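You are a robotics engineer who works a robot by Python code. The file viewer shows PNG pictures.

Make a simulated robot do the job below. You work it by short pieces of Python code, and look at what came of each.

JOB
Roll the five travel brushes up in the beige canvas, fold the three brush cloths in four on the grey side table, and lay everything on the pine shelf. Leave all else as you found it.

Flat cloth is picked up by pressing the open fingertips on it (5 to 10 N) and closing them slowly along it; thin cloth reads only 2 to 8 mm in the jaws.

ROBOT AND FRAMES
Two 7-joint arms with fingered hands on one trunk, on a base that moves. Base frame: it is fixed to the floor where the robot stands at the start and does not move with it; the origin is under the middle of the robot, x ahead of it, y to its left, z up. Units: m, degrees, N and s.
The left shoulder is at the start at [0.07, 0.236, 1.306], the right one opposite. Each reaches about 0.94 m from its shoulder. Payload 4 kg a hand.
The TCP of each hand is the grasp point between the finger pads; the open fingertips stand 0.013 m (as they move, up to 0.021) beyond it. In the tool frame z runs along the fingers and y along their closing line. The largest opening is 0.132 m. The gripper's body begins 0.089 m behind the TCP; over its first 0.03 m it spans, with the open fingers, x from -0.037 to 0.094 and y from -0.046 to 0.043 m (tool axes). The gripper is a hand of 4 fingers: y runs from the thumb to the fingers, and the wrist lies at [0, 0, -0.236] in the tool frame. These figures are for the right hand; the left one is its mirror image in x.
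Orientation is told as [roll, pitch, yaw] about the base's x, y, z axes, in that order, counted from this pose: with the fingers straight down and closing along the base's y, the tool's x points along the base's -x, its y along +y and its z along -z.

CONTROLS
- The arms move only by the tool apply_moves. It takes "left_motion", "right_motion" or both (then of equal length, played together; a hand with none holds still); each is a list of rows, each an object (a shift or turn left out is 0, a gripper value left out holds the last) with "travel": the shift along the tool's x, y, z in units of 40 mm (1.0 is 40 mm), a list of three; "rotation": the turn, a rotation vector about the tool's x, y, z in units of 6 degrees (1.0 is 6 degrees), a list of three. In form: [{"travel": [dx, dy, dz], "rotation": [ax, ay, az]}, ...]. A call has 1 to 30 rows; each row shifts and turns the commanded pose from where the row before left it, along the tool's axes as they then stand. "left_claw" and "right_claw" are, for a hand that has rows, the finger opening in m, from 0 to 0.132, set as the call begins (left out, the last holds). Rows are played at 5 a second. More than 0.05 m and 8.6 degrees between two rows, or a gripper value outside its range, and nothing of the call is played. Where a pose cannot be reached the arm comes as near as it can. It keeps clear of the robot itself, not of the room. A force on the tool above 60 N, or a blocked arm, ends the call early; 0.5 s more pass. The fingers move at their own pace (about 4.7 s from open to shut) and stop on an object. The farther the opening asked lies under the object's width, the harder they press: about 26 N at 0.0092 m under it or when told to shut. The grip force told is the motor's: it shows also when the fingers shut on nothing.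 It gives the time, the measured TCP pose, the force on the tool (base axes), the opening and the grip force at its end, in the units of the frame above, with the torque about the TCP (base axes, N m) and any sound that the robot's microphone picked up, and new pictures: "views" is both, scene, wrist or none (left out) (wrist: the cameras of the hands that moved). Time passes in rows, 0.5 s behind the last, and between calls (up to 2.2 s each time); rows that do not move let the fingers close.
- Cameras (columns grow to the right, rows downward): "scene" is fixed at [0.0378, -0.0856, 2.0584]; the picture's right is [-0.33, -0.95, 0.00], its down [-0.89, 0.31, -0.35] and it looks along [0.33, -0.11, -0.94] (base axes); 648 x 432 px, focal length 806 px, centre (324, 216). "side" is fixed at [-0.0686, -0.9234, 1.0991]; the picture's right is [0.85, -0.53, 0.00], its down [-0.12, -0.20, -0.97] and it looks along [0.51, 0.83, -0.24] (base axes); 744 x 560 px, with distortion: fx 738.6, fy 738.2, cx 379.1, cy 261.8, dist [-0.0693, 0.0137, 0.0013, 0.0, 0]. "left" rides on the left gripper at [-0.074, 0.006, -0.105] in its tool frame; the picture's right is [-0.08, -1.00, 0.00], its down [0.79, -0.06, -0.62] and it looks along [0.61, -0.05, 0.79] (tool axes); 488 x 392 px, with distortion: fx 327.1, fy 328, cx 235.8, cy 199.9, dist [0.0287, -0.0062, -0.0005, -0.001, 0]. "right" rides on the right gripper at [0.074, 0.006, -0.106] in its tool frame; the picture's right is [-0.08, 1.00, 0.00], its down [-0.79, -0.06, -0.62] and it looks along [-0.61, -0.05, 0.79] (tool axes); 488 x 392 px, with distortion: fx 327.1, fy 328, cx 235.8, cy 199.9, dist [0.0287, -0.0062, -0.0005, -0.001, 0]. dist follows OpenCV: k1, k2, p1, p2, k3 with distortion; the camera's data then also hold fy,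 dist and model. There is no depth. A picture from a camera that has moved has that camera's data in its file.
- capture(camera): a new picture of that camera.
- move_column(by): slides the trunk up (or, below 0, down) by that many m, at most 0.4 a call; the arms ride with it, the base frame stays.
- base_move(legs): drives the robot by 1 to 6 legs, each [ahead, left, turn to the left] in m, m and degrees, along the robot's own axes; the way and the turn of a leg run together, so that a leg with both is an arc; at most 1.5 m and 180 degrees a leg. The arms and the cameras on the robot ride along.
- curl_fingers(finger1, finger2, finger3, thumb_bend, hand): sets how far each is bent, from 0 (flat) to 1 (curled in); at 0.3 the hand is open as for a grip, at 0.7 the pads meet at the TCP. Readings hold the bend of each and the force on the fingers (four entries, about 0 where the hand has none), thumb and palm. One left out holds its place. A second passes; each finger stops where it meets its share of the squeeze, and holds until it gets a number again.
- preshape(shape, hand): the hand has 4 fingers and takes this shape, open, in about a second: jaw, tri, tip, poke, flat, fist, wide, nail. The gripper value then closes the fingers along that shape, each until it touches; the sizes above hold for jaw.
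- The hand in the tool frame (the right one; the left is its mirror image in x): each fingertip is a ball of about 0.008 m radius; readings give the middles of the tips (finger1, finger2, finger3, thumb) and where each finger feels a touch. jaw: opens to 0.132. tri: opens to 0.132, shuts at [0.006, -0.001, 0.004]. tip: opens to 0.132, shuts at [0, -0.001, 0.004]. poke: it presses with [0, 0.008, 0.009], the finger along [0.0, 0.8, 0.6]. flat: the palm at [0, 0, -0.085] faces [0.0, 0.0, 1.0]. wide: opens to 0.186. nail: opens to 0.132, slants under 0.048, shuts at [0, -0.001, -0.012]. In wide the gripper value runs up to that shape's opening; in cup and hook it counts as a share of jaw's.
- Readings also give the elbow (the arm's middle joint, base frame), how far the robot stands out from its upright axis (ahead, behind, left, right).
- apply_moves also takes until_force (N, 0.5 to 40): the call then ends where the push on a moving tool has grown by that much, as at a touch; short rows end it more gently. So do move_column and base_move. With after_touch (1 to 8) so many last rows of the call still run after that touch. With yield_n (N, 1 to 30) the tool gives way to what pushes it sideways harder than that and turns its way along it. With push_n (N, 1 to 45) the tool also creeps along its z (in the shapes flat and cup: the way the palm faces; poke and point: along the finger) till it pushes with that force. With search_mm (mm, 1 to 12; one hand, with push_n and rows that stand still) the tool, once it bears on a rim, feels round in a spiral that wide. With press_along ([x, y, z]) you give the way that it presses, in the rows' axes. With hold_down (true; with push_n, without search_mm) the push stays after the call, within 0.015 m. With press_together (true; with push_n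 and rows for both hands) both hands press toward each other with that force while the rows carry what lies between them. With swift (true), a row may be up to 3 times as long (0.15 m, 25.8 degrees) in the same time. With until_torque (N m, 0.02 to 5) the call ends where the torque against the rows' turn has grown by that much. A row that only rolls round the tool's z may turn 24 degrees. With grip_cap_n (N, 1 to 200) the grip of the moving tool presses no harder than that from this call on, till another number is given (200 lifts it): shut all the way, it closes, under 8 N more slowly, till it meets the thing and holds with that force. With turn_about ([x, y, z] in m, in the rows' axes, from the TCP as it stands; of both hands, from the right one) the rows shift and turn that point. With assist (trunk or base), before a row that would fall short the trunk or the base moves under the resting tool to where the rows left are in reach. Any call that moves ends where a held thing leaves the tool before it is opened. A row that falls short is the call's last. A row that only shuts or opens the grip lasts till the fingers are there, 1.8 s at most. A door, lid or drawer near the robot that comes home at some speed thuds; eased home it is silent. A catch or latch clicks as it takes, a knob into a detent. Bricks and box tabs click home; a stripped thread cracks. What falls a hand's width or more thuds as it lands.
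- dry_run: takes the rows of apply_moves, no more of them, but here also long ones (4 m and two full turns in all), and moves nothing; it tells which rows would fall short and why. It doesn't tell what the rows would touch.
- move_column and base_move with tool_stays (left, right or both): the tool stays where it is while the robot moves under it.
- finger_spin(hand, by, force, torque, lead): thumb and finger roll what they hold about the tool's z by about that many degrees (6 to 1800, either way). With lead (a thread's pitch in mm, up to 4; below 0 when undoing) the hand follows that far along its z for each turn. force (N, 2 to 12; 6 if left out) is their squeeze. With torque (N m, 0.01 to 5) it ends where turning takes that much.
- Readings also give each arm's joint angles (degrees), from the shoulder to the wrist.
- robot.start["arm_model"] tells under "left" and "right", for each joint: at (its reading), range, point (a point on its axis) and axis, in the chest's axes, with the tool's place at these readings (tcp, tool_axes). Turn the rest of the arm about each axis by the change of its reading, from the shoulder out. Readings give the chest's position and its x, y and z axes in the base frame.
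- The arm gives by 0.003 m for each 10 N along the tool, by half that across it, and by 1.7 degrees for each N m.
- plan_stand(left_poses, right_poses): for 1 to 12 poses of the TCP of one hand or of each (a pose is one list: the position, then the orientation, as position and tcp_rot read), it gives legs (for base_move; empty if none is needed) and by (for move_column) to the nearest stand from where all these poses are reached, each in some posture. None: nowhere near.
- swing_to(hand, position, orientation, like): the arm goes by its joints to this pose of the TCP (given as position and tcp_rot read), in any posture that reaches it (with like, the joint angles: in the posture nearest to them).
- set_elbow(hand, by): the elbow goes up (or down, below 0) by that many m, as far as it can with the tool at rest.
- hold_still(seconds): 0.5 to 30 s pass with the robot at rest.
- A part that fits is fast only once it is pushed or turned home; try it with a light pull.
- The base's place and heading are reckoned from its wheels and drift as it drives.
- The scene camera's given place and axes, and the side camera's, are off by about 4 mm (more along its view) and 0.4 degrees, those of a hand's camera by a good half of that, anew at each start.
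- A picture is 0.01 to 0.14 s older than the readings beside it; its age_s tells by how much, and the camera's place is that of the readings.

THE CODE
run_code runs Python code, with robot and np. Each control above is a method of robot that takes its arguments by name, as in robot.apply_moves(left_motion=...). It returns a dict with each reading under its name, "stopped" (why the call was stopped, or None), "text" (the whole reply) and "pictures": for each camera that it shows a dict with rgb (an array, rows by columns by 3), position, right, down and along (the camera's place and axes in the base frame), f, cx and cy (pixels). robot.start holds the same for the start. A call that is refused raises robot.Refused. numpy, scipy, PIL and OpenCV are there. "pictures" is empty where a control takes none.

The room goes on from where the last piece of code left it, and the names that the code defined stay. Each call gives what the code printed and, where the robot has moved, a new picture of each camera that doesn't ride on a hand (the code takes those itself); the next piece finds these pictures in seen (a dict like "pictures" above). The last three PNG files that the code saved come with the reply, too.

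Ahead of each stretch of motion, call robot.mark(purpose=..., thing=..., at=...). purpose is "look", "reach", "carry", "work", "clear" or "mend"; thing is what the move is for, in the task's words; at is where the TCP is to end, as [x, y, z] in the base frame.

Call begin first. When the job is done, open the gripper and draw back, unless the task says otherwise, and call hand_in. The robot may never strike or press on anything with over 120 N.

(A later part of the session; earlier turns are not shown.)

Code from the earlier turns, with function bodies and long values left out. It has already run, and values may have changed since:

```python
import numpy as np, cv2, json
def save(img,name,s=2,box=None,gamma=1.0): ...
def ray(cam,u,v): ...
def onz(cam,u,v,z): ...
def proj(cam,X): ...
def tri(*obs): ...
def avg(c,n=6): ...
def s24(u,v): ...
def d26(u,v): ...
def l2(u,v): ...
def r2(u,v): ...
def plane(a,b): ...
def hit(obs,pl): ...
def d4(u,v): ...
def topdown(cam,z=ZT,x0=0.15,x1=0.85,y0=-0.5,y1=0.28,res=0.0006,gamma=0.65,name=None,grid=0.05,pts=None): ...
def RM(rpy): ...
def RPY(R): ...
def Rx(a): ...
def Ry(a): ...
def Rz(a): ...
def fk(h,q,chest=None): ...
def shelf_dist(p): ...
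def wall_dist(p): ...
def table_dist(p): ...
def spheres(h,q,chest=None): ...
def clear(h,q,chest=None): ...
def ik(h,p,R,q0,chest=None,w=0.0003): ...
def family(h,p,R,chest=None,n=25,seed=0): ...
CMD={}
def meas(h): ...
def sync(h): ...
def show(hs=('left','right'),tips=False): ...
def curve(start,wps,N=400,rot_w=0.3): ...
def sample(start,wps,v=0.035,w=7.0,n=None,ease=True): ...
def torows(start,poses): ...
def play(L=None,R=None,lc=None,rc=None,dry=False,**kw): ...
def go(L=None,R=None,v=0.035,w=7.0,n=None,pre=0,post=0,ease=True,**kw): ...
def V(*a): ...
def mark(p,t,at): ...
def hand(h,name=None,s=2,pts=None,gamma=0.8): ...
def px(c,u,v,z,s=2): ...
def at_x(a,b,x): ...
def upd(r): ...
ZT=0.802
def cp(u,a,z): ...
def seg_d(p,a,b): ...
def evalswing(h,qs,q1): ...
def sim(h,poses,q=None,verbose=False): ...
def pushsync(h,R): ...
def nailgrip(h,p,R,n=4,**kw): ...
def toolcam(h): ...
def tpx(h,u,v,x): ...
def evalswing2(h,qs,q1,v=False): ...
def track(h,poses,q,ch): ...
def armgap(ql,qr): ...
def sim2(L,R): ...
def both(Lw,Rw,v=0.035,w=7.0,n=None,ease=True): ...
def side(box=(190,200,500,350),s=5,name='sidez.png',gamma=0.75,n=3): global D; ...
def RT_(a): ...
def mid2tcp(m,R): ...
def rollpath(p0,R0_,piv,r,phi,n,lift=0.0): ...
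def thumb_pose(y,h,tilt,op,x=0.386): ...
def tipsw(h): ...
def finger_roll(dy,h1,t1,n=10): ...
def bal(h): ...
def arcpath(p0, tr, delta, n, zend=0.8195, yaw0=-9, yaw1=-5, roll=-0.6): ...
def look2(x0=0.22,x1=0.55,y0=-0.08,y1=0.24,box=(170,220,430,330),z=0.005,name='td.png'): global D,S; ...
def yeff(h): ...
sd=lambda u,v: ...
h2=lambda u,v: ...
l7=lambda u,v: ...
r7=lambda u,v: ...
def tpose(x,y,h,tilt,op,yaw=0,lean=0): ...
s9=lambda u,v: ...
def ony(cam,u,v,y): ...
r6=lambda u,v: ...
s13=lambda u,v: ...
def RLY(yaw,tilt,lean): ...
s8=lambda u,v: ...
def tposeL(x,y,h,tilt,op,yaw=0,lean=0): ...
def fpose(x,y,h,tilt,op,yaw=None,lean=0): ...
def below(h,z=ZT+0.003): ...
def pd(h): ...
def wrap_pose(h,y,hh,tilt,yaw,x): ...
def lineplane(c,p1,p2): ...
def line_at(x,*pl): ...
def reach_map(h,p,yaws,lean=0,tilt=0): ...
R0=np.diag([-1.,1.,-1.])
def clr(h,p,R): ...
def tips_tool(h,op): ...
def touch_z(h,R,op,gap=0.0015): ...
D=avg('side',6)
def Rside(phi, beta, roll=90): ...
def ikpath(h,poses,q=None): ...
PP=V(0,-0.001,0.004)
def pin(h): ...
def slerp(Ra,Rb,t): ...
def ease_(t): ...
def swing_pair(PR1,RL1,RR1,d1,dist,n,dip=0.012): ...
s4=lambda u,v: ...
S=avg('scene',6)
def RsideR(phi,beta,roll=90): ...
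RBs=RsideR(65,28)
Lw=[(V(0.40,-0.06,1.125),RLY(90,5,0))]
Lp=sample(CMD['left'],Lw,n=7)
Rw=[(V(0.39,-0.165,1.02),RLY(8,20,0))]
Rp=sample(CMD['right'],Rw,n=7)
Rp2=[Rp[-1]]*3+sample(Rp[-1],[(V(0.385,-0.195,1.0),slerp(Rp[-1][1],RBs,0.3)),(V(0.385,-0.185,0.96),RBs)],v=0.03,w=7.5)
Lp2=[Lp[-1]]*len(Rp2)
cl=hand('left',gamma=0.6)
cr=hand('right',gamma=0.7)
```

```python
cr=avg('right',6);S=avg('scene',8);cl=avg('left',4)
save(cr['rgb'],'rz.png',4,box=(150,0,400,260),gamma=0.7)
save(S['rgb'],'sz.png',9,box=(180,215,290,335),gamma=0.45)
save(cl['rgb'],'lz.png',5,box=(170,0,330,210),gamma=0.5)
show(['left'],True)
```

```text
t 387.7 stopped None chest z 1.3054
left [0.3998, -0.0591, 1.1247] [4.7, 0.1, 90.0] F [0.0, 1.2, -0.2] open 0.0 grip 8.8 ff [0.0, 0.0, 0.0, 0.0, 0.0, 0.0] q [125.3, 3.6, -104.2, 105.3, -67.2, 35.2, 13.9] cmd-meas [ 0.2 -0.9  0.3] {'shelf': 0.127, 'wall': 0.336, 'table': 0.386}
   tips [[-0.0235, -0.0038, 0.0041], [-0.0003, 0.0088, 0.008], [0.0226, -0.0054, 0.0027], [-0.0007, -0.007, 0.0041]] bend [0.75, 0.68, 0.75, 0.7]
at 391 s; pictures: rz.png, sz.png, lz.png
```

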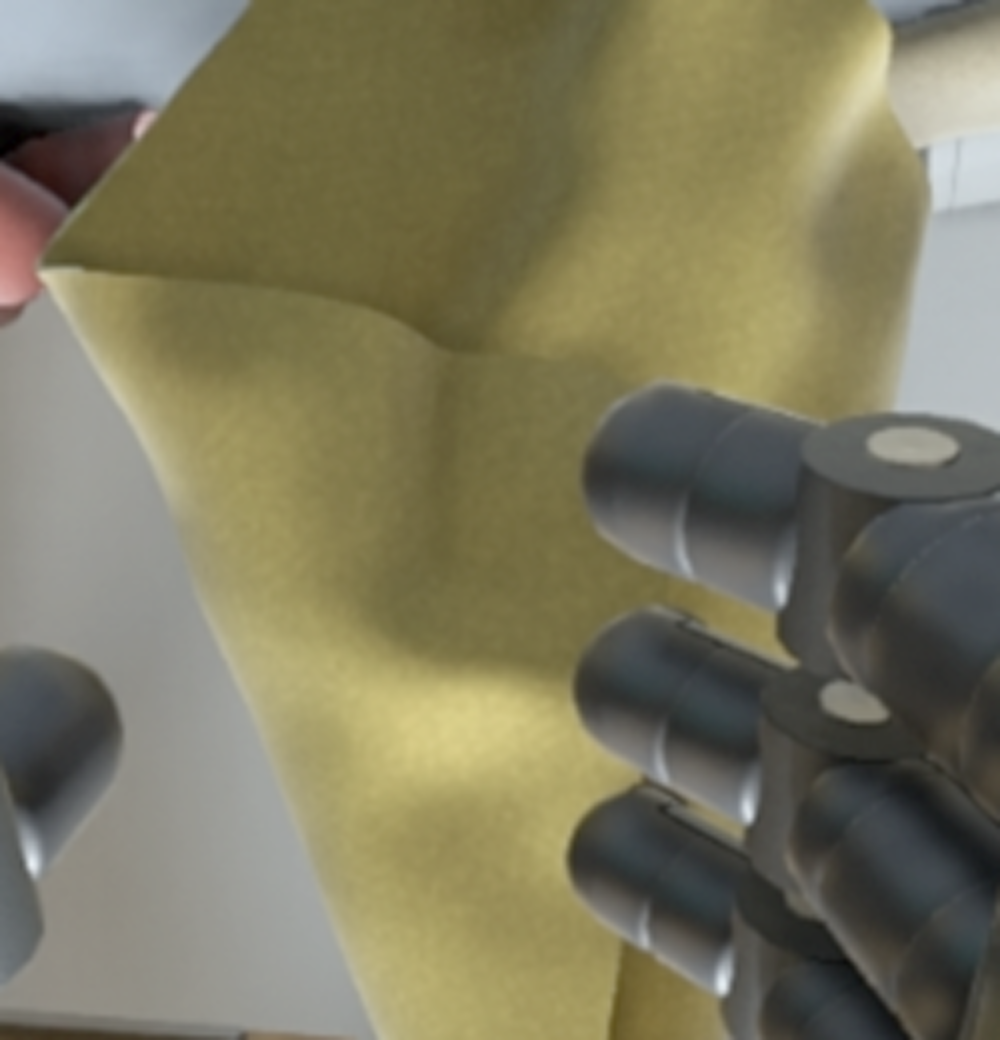

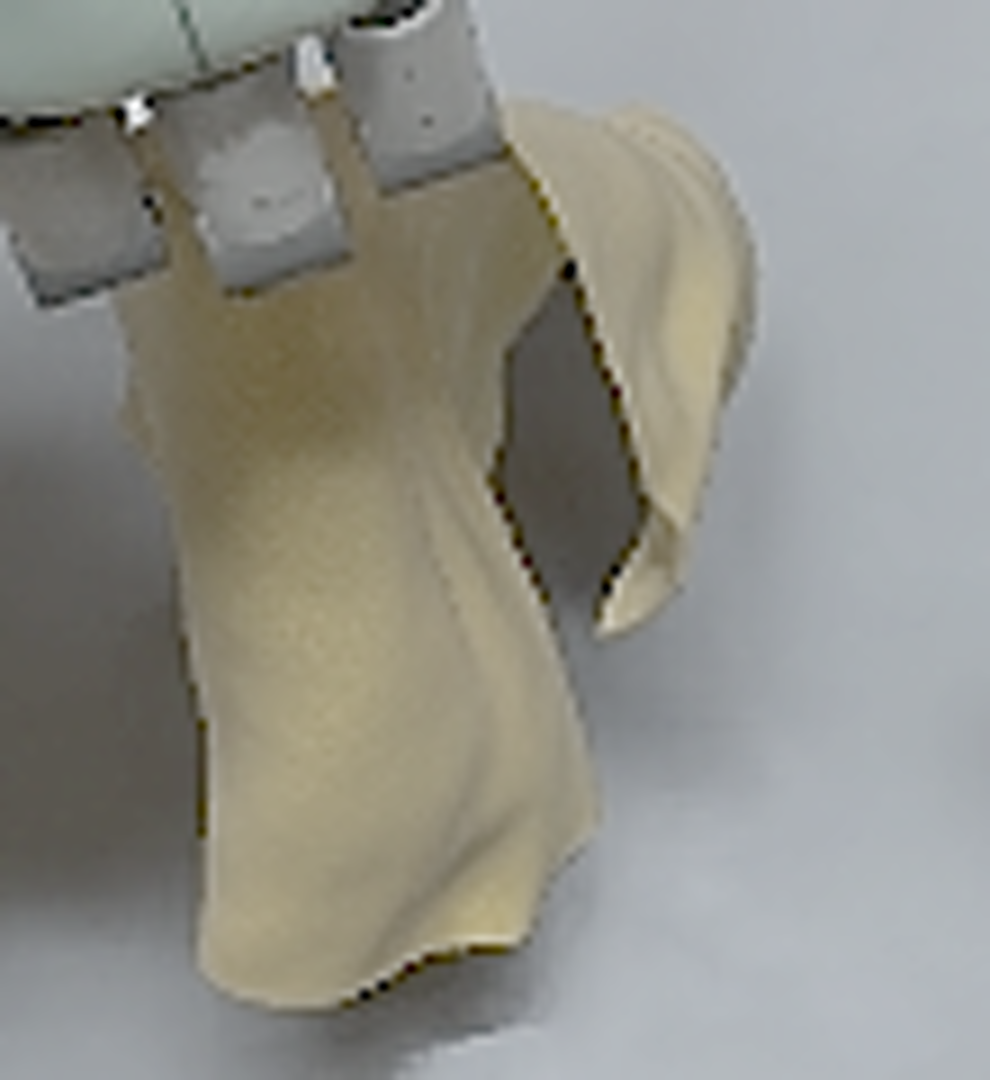

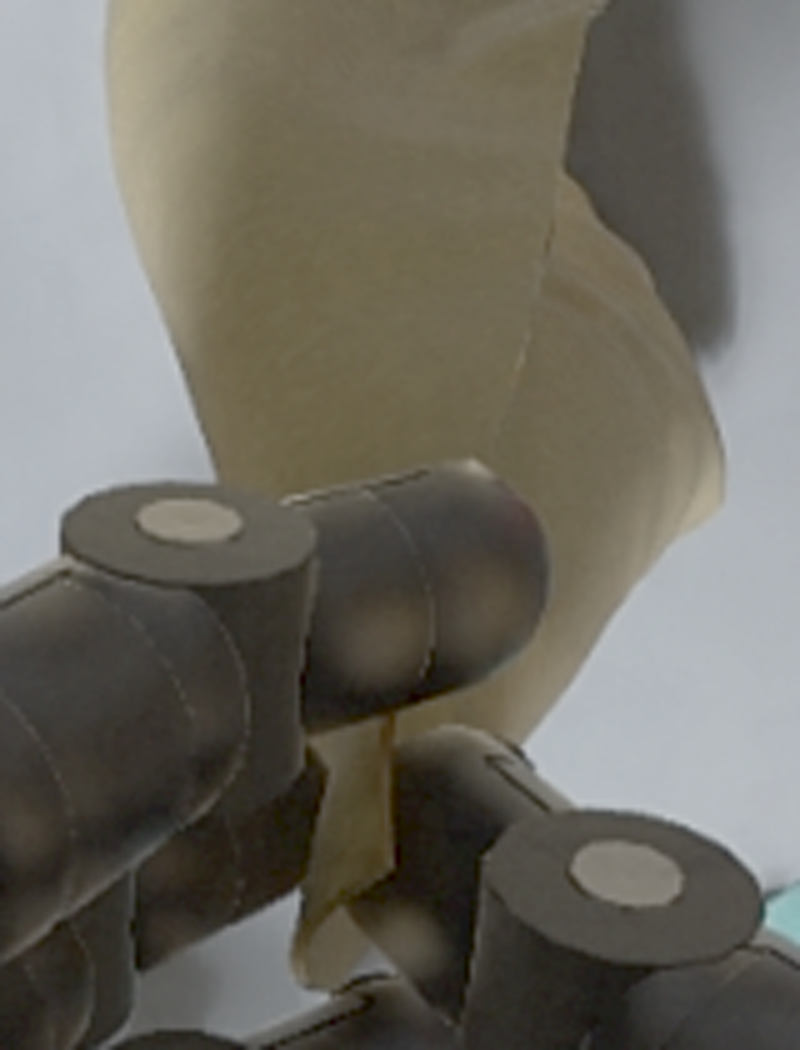

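```python
print(onz(S,246.7,285.5,0.90))
RBs=RsideR(72,28)
Lw=[(V(0.40,-0.075,1.125),RLY(150,0,0))]
Rw=[(V(0.395,-0.20,0.945),RBs)]
Lp,Rp=both(Lw,Rw,w=6);sim2(Lp,Rp);r=play(Lp,Rp,dry=True)
if 'every row' in r['text']:
    mark('reach','corner tip of the yellow cloth',Rp[-1][0])
    r=play(Lp+[Lp[-1]]*2,Rp+[Rp[-1]]*2,rc=0.034,grip_cap_n=8)
    show();print(pd('left'))
    cr=hand('right',gamma=0.7);S=avg('scene',5);save(S['rgb'],'sz.png',7,box=(190,200,350,335),gamma=0.45);cl=hand('left',gamma=0.6)
```

```text
[ 0.37934078 -0.08168014  0.9       ]
gap 0.22 shelf 0.122 table 0.106 err 0.0 [121.   1. -98. 104. -75.  28.  74.] [  93.   85. -137.  122.   -6.   23.  -42.]
every row is in reach
left fingertips at the last pose, as now bent (base frame): [[0.381, -0.059, 1.121], [0.395, -0.082, 1.117], [0.422, -0.081, 1.122], [0.403, -0.068, 1.121]]
right fingertips at the last pose, as now bent (base frame): [[0.362, -0.197, 0.92], [0.365, -0.187, 0.94], [0.369, -0.176, 0.96], [0.426, -0.208, 0.941]]
t 393.8 stopped None chest z 1.3051
left [0.3998, -0.0737, 1.1253] [0.0, 0.1, 150.3] F [-0.6, 0.9, -0.6] open 0.0 grip 8.1 ff [0.1, 0.1, 0.0, 0.1, 0.0, 0.0] q [125.7, 1.4, -102.3, 106.3, -68.3, 30.7, 77.4] cmd-meas [ 0.2 -1.3 -0.3] {'shelf': 0.134, 'wall': 0.351, 'table': 0.387}
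right [0.3939, -0.2002, 0.9423] [-0.4, -61.7, 72.0] F [0.0, 0.2, 0.2] open 0.0336 grip 0.0 ff [0.0, 0.1, 0.0, 0.2, 0.0, 0.0] q [80.2, 86.5, -123.8, 123.2, -7.7, 21.5, -43.5] cmd-meas [1.1 0.2 2.7] {'shelf': 0.186, 'wall': 0.371, 'table': 0.105}
0.0158
at 396 s; pictures: scene, side, right.png, sz.png, left.png
```

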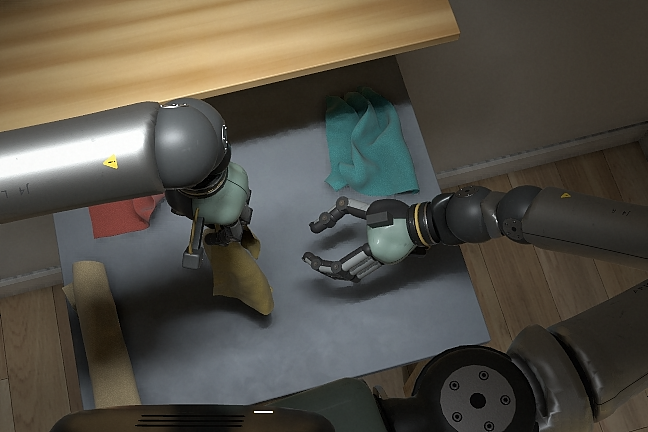

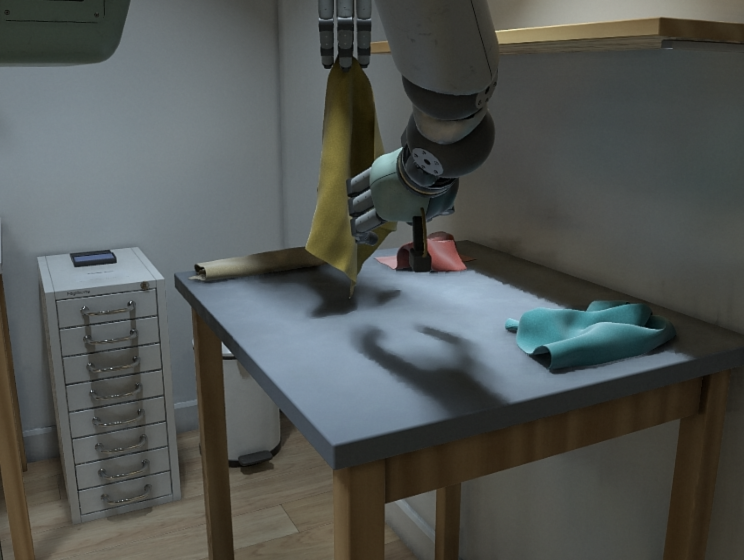

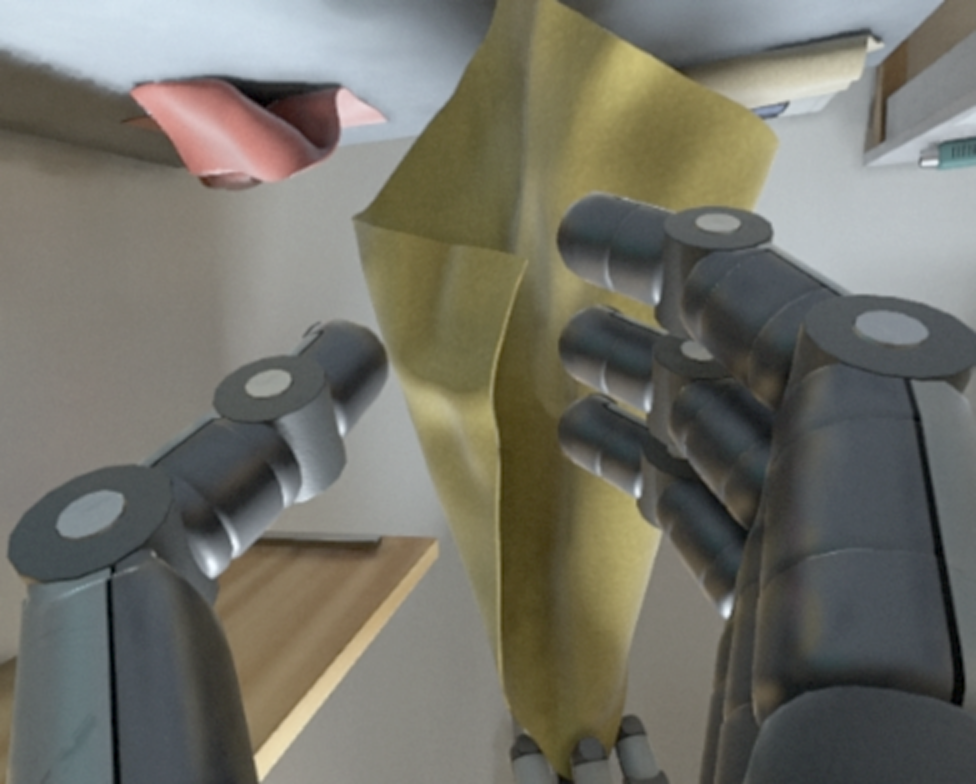

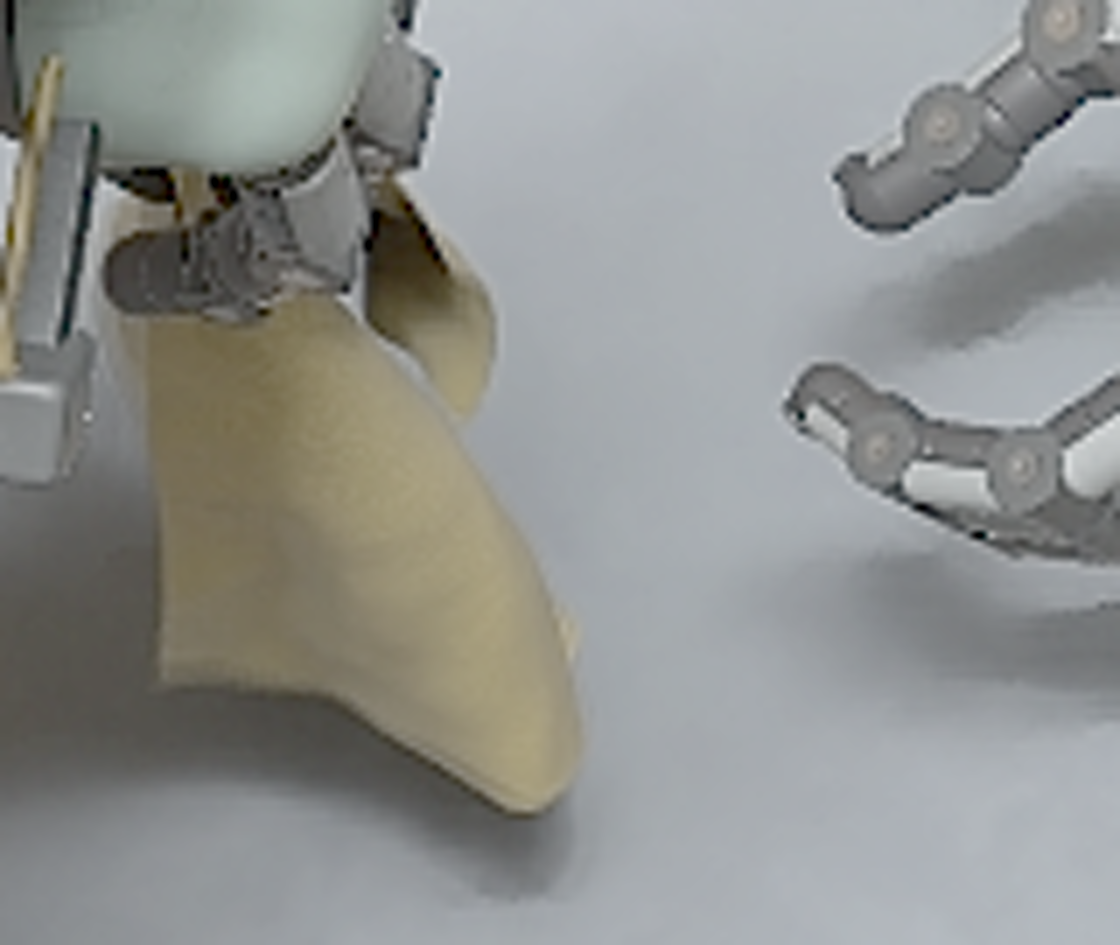

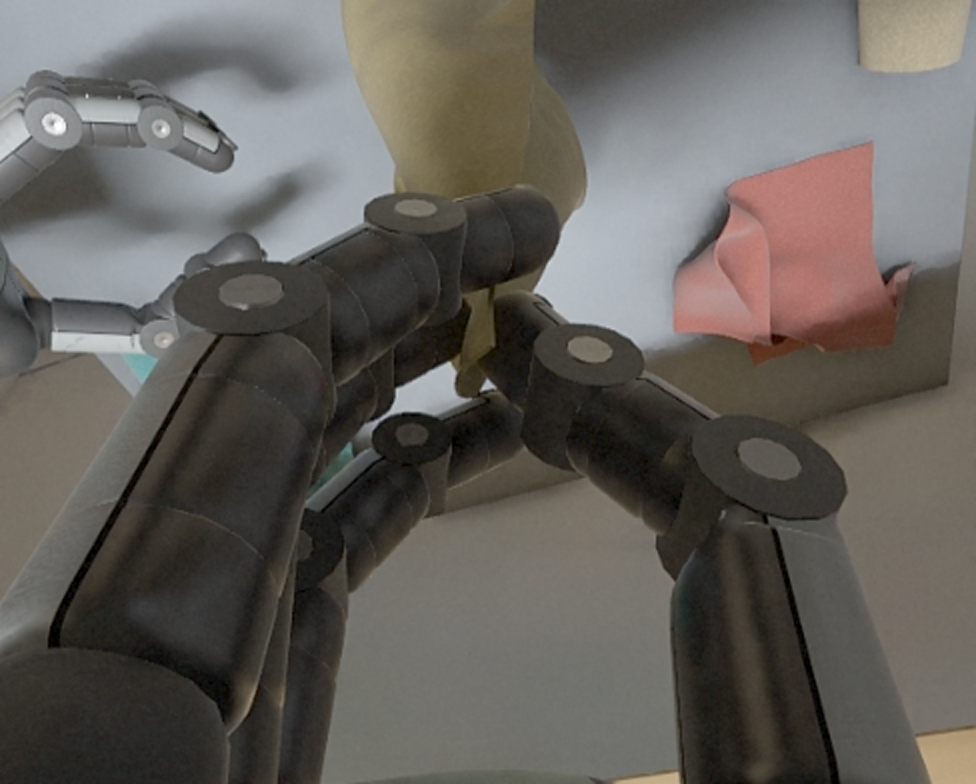

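```python
REDL=avg('left',5);REDR=avg('right',5)
s7=lambda u,v:(190+(u+.5)/7-.5,200+(v+.5)/7-.5)
print('B',tri((cr,*h2(528,262)),(S,*s7(466,424))))
print('bend',tri((cr,*h2(493,385)),(S,*s7(492,320))),tri((cr,*h2(495,400)),(S,*s7(450,270))))
print('farspine',tri((cr,*h2(353,218)),(cl,*h2(582,208))))
print('nearspine',tri((cr,*h2(778,145)),(S,*s7(545,810))))
print('tip',onz(S,*s7(578,635),0.81))
for z in (0.89,0.90,0.91,0.92): print(z,px(cr,528,262,z))
print(cr['position'],pin('left'))
```

```text
B (array([ 0.4059, -0.1063,  0.9206]), [0.0001, 0.0001])
bend (array([ 0.4148, -0.118 ,  0.959 ]), [0.0019, 0.0019]) (array([ 0.421 , -0.1113,  0.9668]), [0.0023, 0.0023])
farspine (array([ 0.4909, -0.0514,  0.8904]), [0.0101, 0.0101])
nearspine (array([ 0.3297, -0.0971,  0.8924]), [0.0016, 0.0016])
tip [ 0.3850765  -0.11749148  0.81      ]
0.89 [0.6601 0.8114 0.89  ]
0.9 [0.5772 0.5121 0.9   ]
0.91 [0.4944 0.2128 0.91  ]
0.92 [ 0.4115 -0.0865  0.92  ]
[ 0.3469 -0.32    0.9278] [ 0.4005     -0.07413397  1.121     ]
at 396 s; pictures: none, as the robot has not moved
```

```python
gB=V(0.4205,-0.1035,0.938)
mark('reach','corner tip of the yellow cloth',gB)
r=go(R=[(gB-RBs[:,2]*0.035+V(0,0,-0.006),RBs),(gB,RBs)],n=7,rc=0.036)
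cr=hand('right','r0.png',gamma=0.7)
r=play(R=[CMD['right']]*8,rc=0,grip_cap_n=8)
show(tips=True);print(pd('right'),np.linalg.norm(pin('left')-pin('right')))
cr=hand('right',gamma=0.7)
```

```text
t 402.1 stopped None chest z 1.3051
left [0.3999, -0.0736, 1.1253] [0.0, 0.1, 150.3] F [-0.4, 0.8, -0.6] open 0.0 grip 8.4 ff [0.0, 0.1, 0.0, 0.0, 0.1, 0.0] q [125.7, 1.4, -102.3, 106.3, -68.3, 30.7, 77.4] cmd-meas [ 0.1 -1.4 -0.3] {'shelf': 0.134, 'wall': 0.351, 'table': 0.387}
   tips [[-0.0235, -0.0038, 0.0041], [-0.0003, 0.0088, 0.008], [0.0226, -0.0054, 0.0027], [-0.0007, -0.007, 0.0041]] bend [0.75, 0.68, 0.75, 0.7]
right [0.4195, -0.1035, 0.9353] [-0.3, -61.8, 71.9] F [0.2, 0.0, 0.3] open 0.0 grip 8.0 ff [0.0, 0.0, 0.0, 0.1, 0.0, 0.1] q [75.0, 70.8, -120.4, 124.3, -0.3, 7.0, -37.0] cmd-meas [ 1.  -0.   2.7] {'shelf': 0.173, 'wall': 0.352, 'table': 0.098}
   tips [[0.0231, -0.0041, 0.0032], [0.0, 0.0093, 0.0072], [-0.0223, -0.0011, 0.0028], [0.0, -0.0079, 0.0035]] bend [0.75, 0.69, 0.74, 0.7]
0.0172 0.18803786753956572
at 402 s; pictures: scene, side, r0.png, right.png
```

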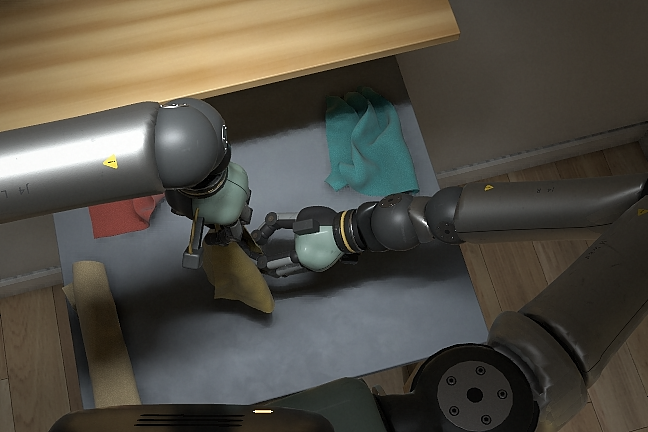

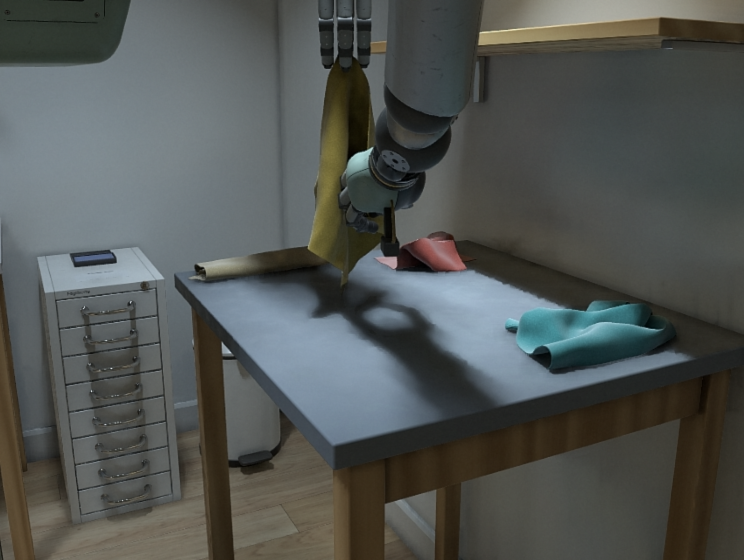

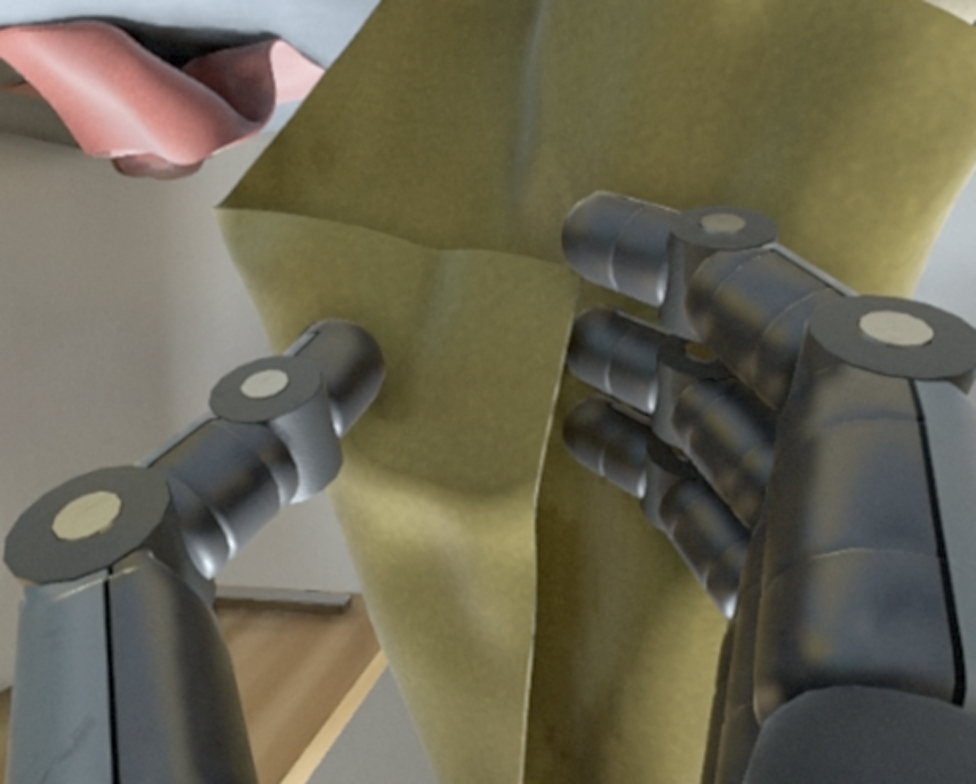

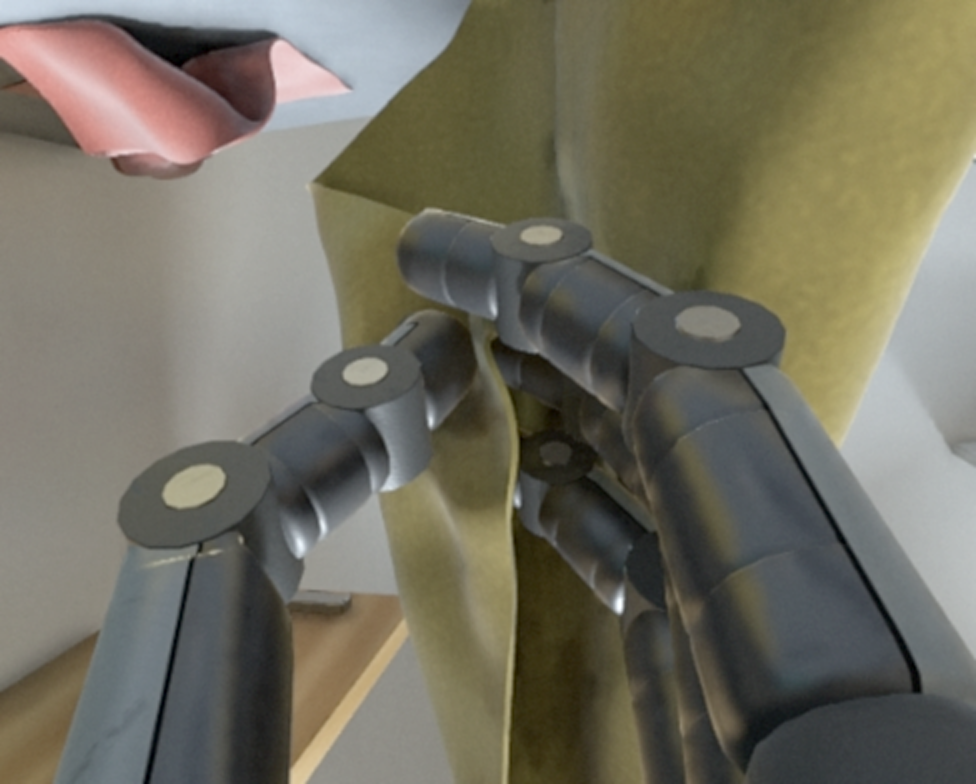

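```python
Lp,Rp=swing_pair(V(0.345,-0.21,1.05),RLY(90,0,-12),RLY(90,0,-12),V(0,1,0),0.197,18,dip=0.008)
for i in range(18):
    t=ease_((i+1)/18)
    # keep the pair's upper hand from sinking early
    zl=(Lp[i][0]+Lp[i][1]@PP)[2];want=1.121+(1.05-1.121)*t**2
    dz=V(0.02*np.sin(np.pi*t),0,want-zl);Lp[i]=(Lp[i][0]+dz,Lp[i][1]);Rp[i]=(Rp[i][0]+dz,Rp[i][1])
print(np.array([np.r_[a[0],b[0]] for a,b in zip(Lp,Rp)]).round(3)[::3])
sim2(Lp,Rp);r=play(Lp,Rp,dry=True)
if 'every row' in r['text']:
    mark('work','spread the yellow cloth',Lp[-1][0])
    r=play(Lp+[Lp[-1]]*2,Rp+[Rp[-1]]*2)
    show();print(pd('left'),pd('right'))
    cl=hand('left',gamma=0.6);cr=hand('right',gamma=0.7);side(box=(220,70,460,330),s=4,gamma=0.55)
```

```text
[[ 0.4   -0.071  1.125  0.42  -0.106  0.94 ]
 [ 0.399 -0.051  1.123  0.418 -0.121  0.95 ]
 [ 0.395 -0.029  1.116  0.412 -0.142  0.97 ]
 [ 0.385 -0.012  1.102  0.397 -0.165  0.996]
 [ 0.368 -0.005  1.082  0.375 -0.186  1.023]
 [ 0.352 -0.009  1.063  0.354 -0.203  1.045]]
gap 0.101 shelf 0.102 table 0.104 err 0.0 [ 121.    8. -112.  117.  -57.   31.   20.] [ 118.   47. -112.  133.  -78.   25.   -7.]
every row is in reach
left fingertips at the last pose, as now bent (base frame): [[0.347, 0.011, 1.049], [0.334, -0.012, 1.048], [0.349, -0.035, 1.05], [0.35, -0.012, 1.049]]
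right fingertips at the last pose, as now bent (base frame): [[0.346, -0.233, 1.048], [0.333, -0.21, 1.047], [0.344, -0.187, 1.048], [0.35, -0.21, 1.046]]
t 406.3 stopped None chest z 1.3049
left [0.345, -0.0118, 1.0542] [11.5, 0.0, 90.3] F [-0.1, 0.8, 0.2] open 0.0 grip 7.8 ff [0.0, 0.0, 0.0, 0.0, 0.0, 0.0] q [121.1, 9.1, -111.0, 118.5, -57.4, 30.4, 20.8] cmd-meas [-0.1 -1.2 -0.1] {'shelf': 0.152, 'wall': 0.366, 'table': 0.313}
right [0.3434, -0.2098, 1.0514] [11.7, 0.1, 89.7] F [0.1, 0.3, -0.5] open 0.0 grip 8.4 ff [0.0, 0.0, 0.0, 0.1, 0.1, 0.0] q [123.3, 46.2, -117.8, 134.9, -73.3, 25.4, -4.8] cmd-meas [ 1.5 -0.2  2.7] {'shelf': 0.139, 'wall': 0.352, 'table': 0.311}
0.0158 0.0164
at 407 s; pictures: scene, side, left.png, right.png, sidez.png
```

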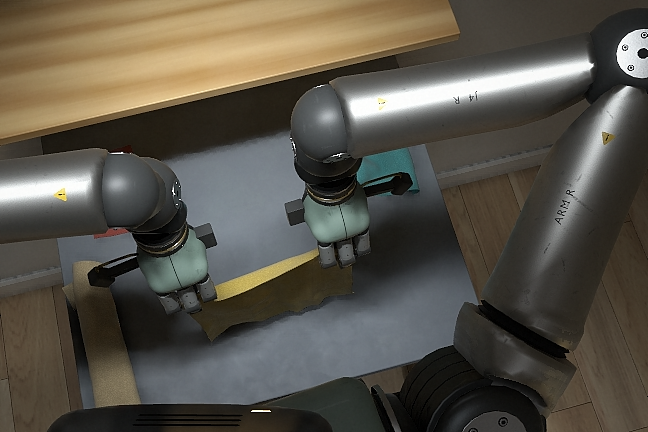

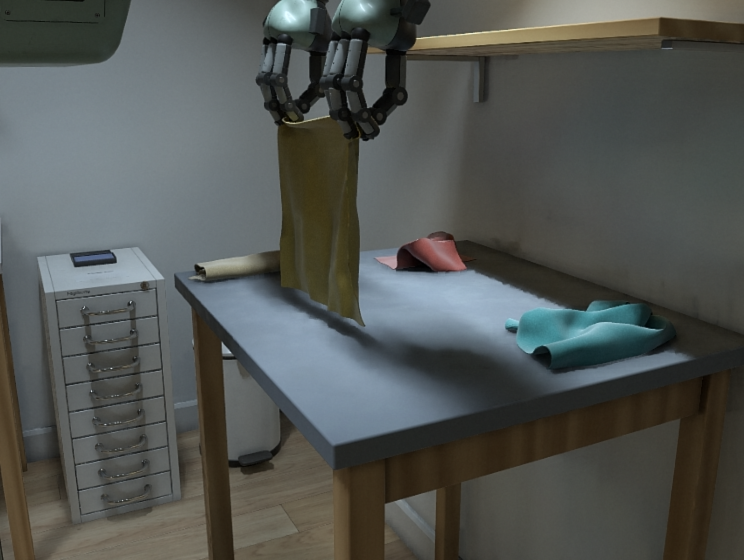

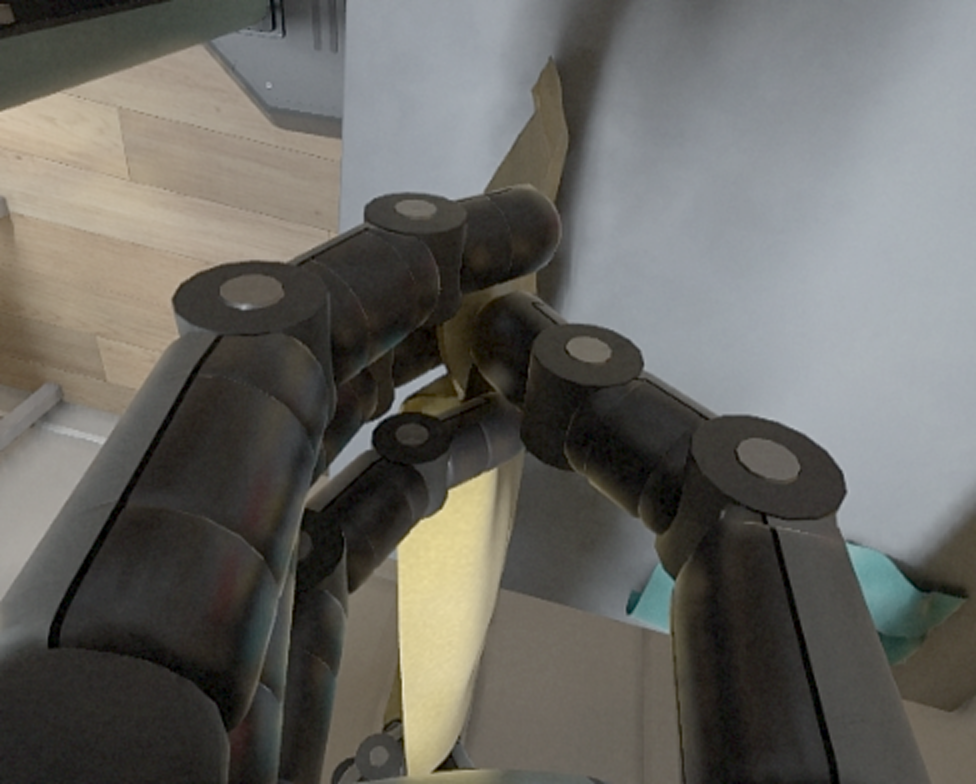

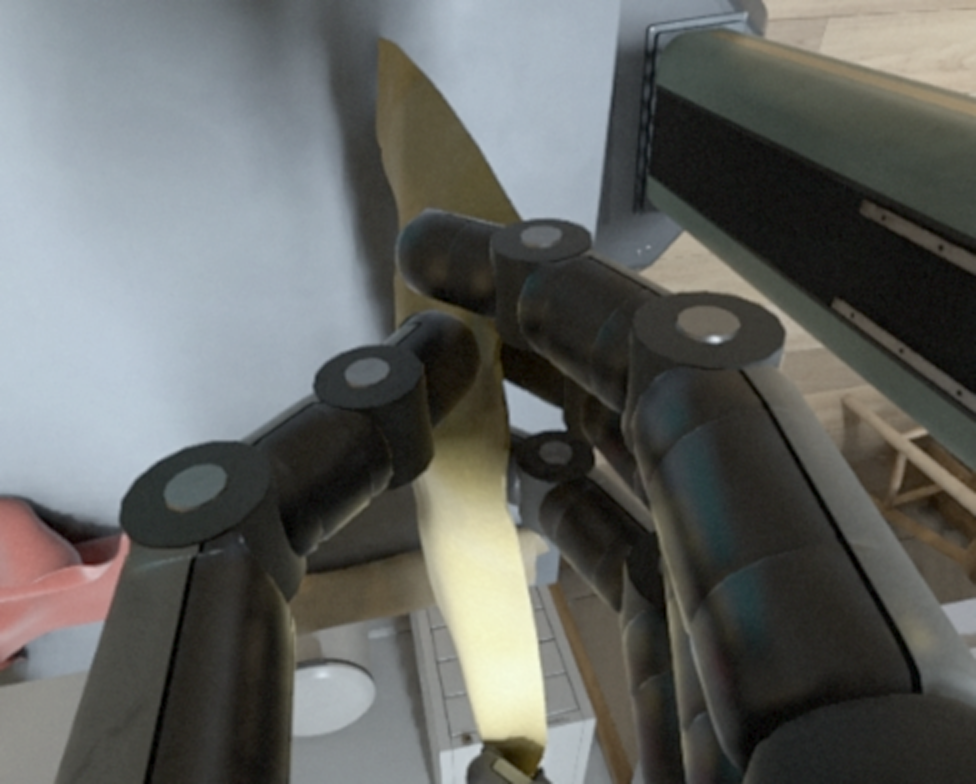

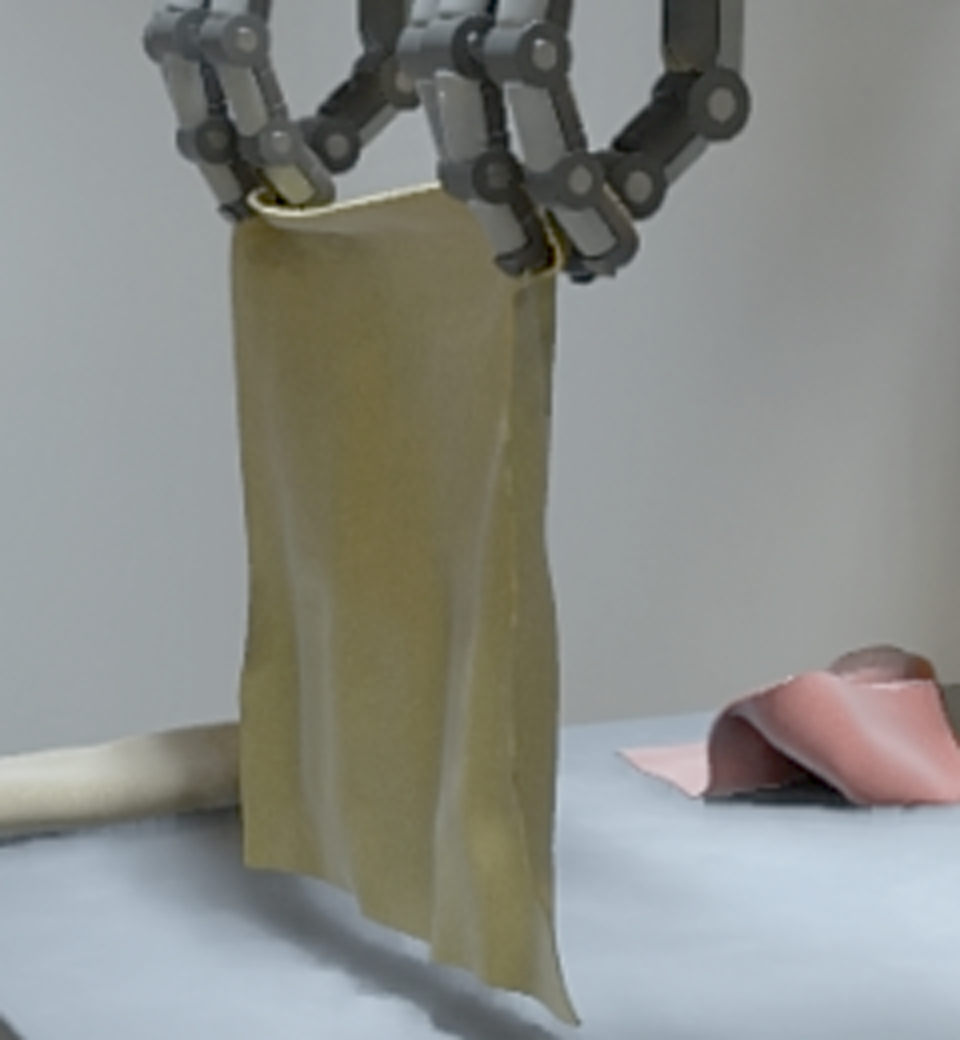

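```python
print('BL',tri((cl,*h2(552,57)),(D,*s4(246,864))));print('BR',tri((cr,*h2(383,38)),(D,*s4(579,1023))))
def pairpath(pts,yl,yr,n,dzl=0,dzr=0.0025):
    # pts: (x,h,lean) of the pinch points
    Lw=[];Rw=[]
    for x,hh,lean in pts:
        R=RLY(90,0,lean);Lw.append((V(x,yl,ZT+hh+dzl)-R@PP,R));Rw.append((V(x+0.001,yr,ZT+hh+dzr)-R@PP,R))
    return both(Lw,Rw,n=n)
Lp,Rp=pairpath([(0.350,0.228,-11),(0.385,0.212,-8),(0.43,0.185,-3),(0.465,0.15,4),(0.485,0.118,12)],-0.0125,-0.2105,14)
sim2(Lp,Rp);r=play(Lp,Rp,dry=True)
```

```text
BL (array([3.371e-01, 3.000e-04, 8.217e-01]), [0.0036, 0.0036])
BR (array([ 0.3363, -0.2341,  0.8306]), [0.0019, 0.0019])
gap 0.101 shelf 0.055 table 0.181 err 0.0 [ 110.   -1. -128.  105.  -51.   -1.   13.] [ 107.   41. -127.  120.  -58.  -13.  -16.]
every row is in reach
left fingertips at the last pose, as now bent (base frame): [[0.488, 0.011, 0.921], [0.476, -0.012, 0.914], [0.489, -0.035, 0.922], [0.491, -0.012, 0.922]]
right fingertips at the last pose, as now bent (base frame): [[0.487, -0.234, 0.922], [0.476, -0.211, 0.915], [0.486, -0.188, 0.922], [0.492, -0.211, 0.922]]
at 407 s; pictures: scene, side
```

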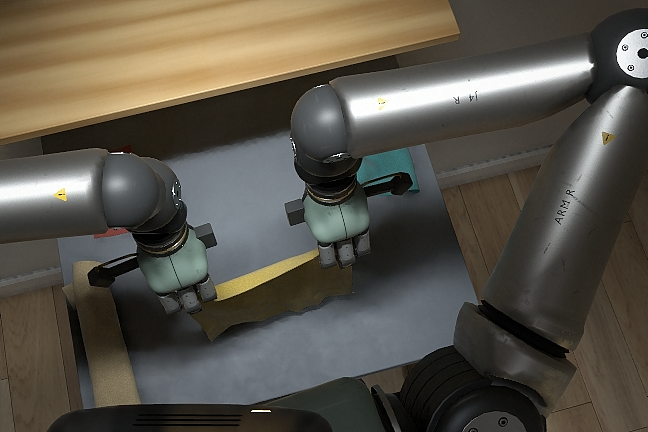

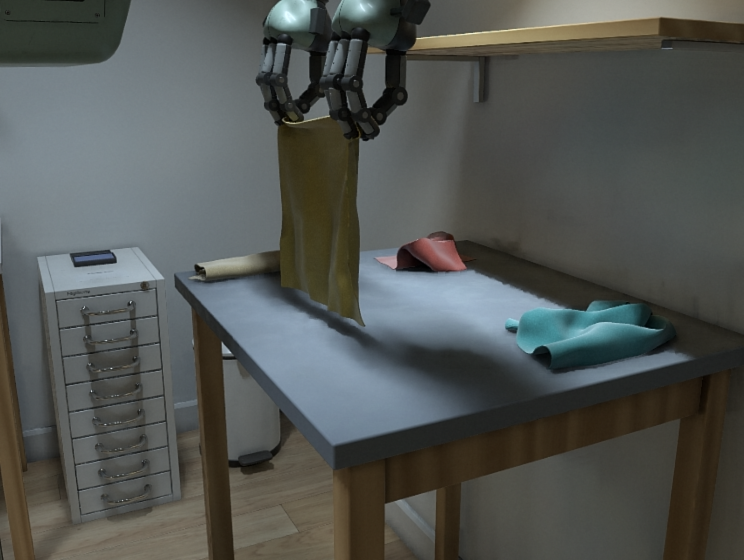

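```python
Lp,Rp=pairpath([(0.350,0.228,-11),(0.385,0.212,-8),(0.43,0.185,-3),(0.465,0.15,4),(0.485,0.118,12)],-0.0125,-0.2105,14,dzl=0.003,dzr=0.0)
mark('work','fold the yellow cloth in half',Lp[-1][0])
r=play(Lp,Rp)
show();print(pd('left'),pd('right'))
cl=hand('left',gamma=0.6);cr=hand('right',gamma=0.7);side(box=(250,170,490,350),s=5,gamma=0.55)
```

```text
t 410.5 stopped None chest z 1.3051
left [0.4834, -0.0115, 0.9275] [-12.3, 0.0, 90.3] F [-0.5, 0.2, -0.4] open 0.0 grip 8.2 ff [0.0, 0.0, 0.0, 0.0, 0.0, 0.0] q [111.3, -0.3, -127.5, 106.7, -51.6, -1.5, 13.8] cmd-meas [-0.2 -1.  -0.8] {'shelf': 0.086, 'wall': 0.295, 'table': 0.187}
right [0.4829, -0.2106, 0.9213] [-11.9, 0.1, 89.6] F [0.2, 0.7, -0.2] open 0.0 grip 8.1 ff [0.0, 0.0, 0.0, 0.0, 0.1, 0.1] q [104.3, 42.3, -123.6, 120.6, -61.1, -14.4, -15.5] cmd-meas [1.3 0.1 2.4] {'shelf': 0.072, 'wall': 0.28, 'table': 0.181}
0.0158 0.0164
at 411 s; pictures: scene, side, left.png, right.png, sidez.png
```

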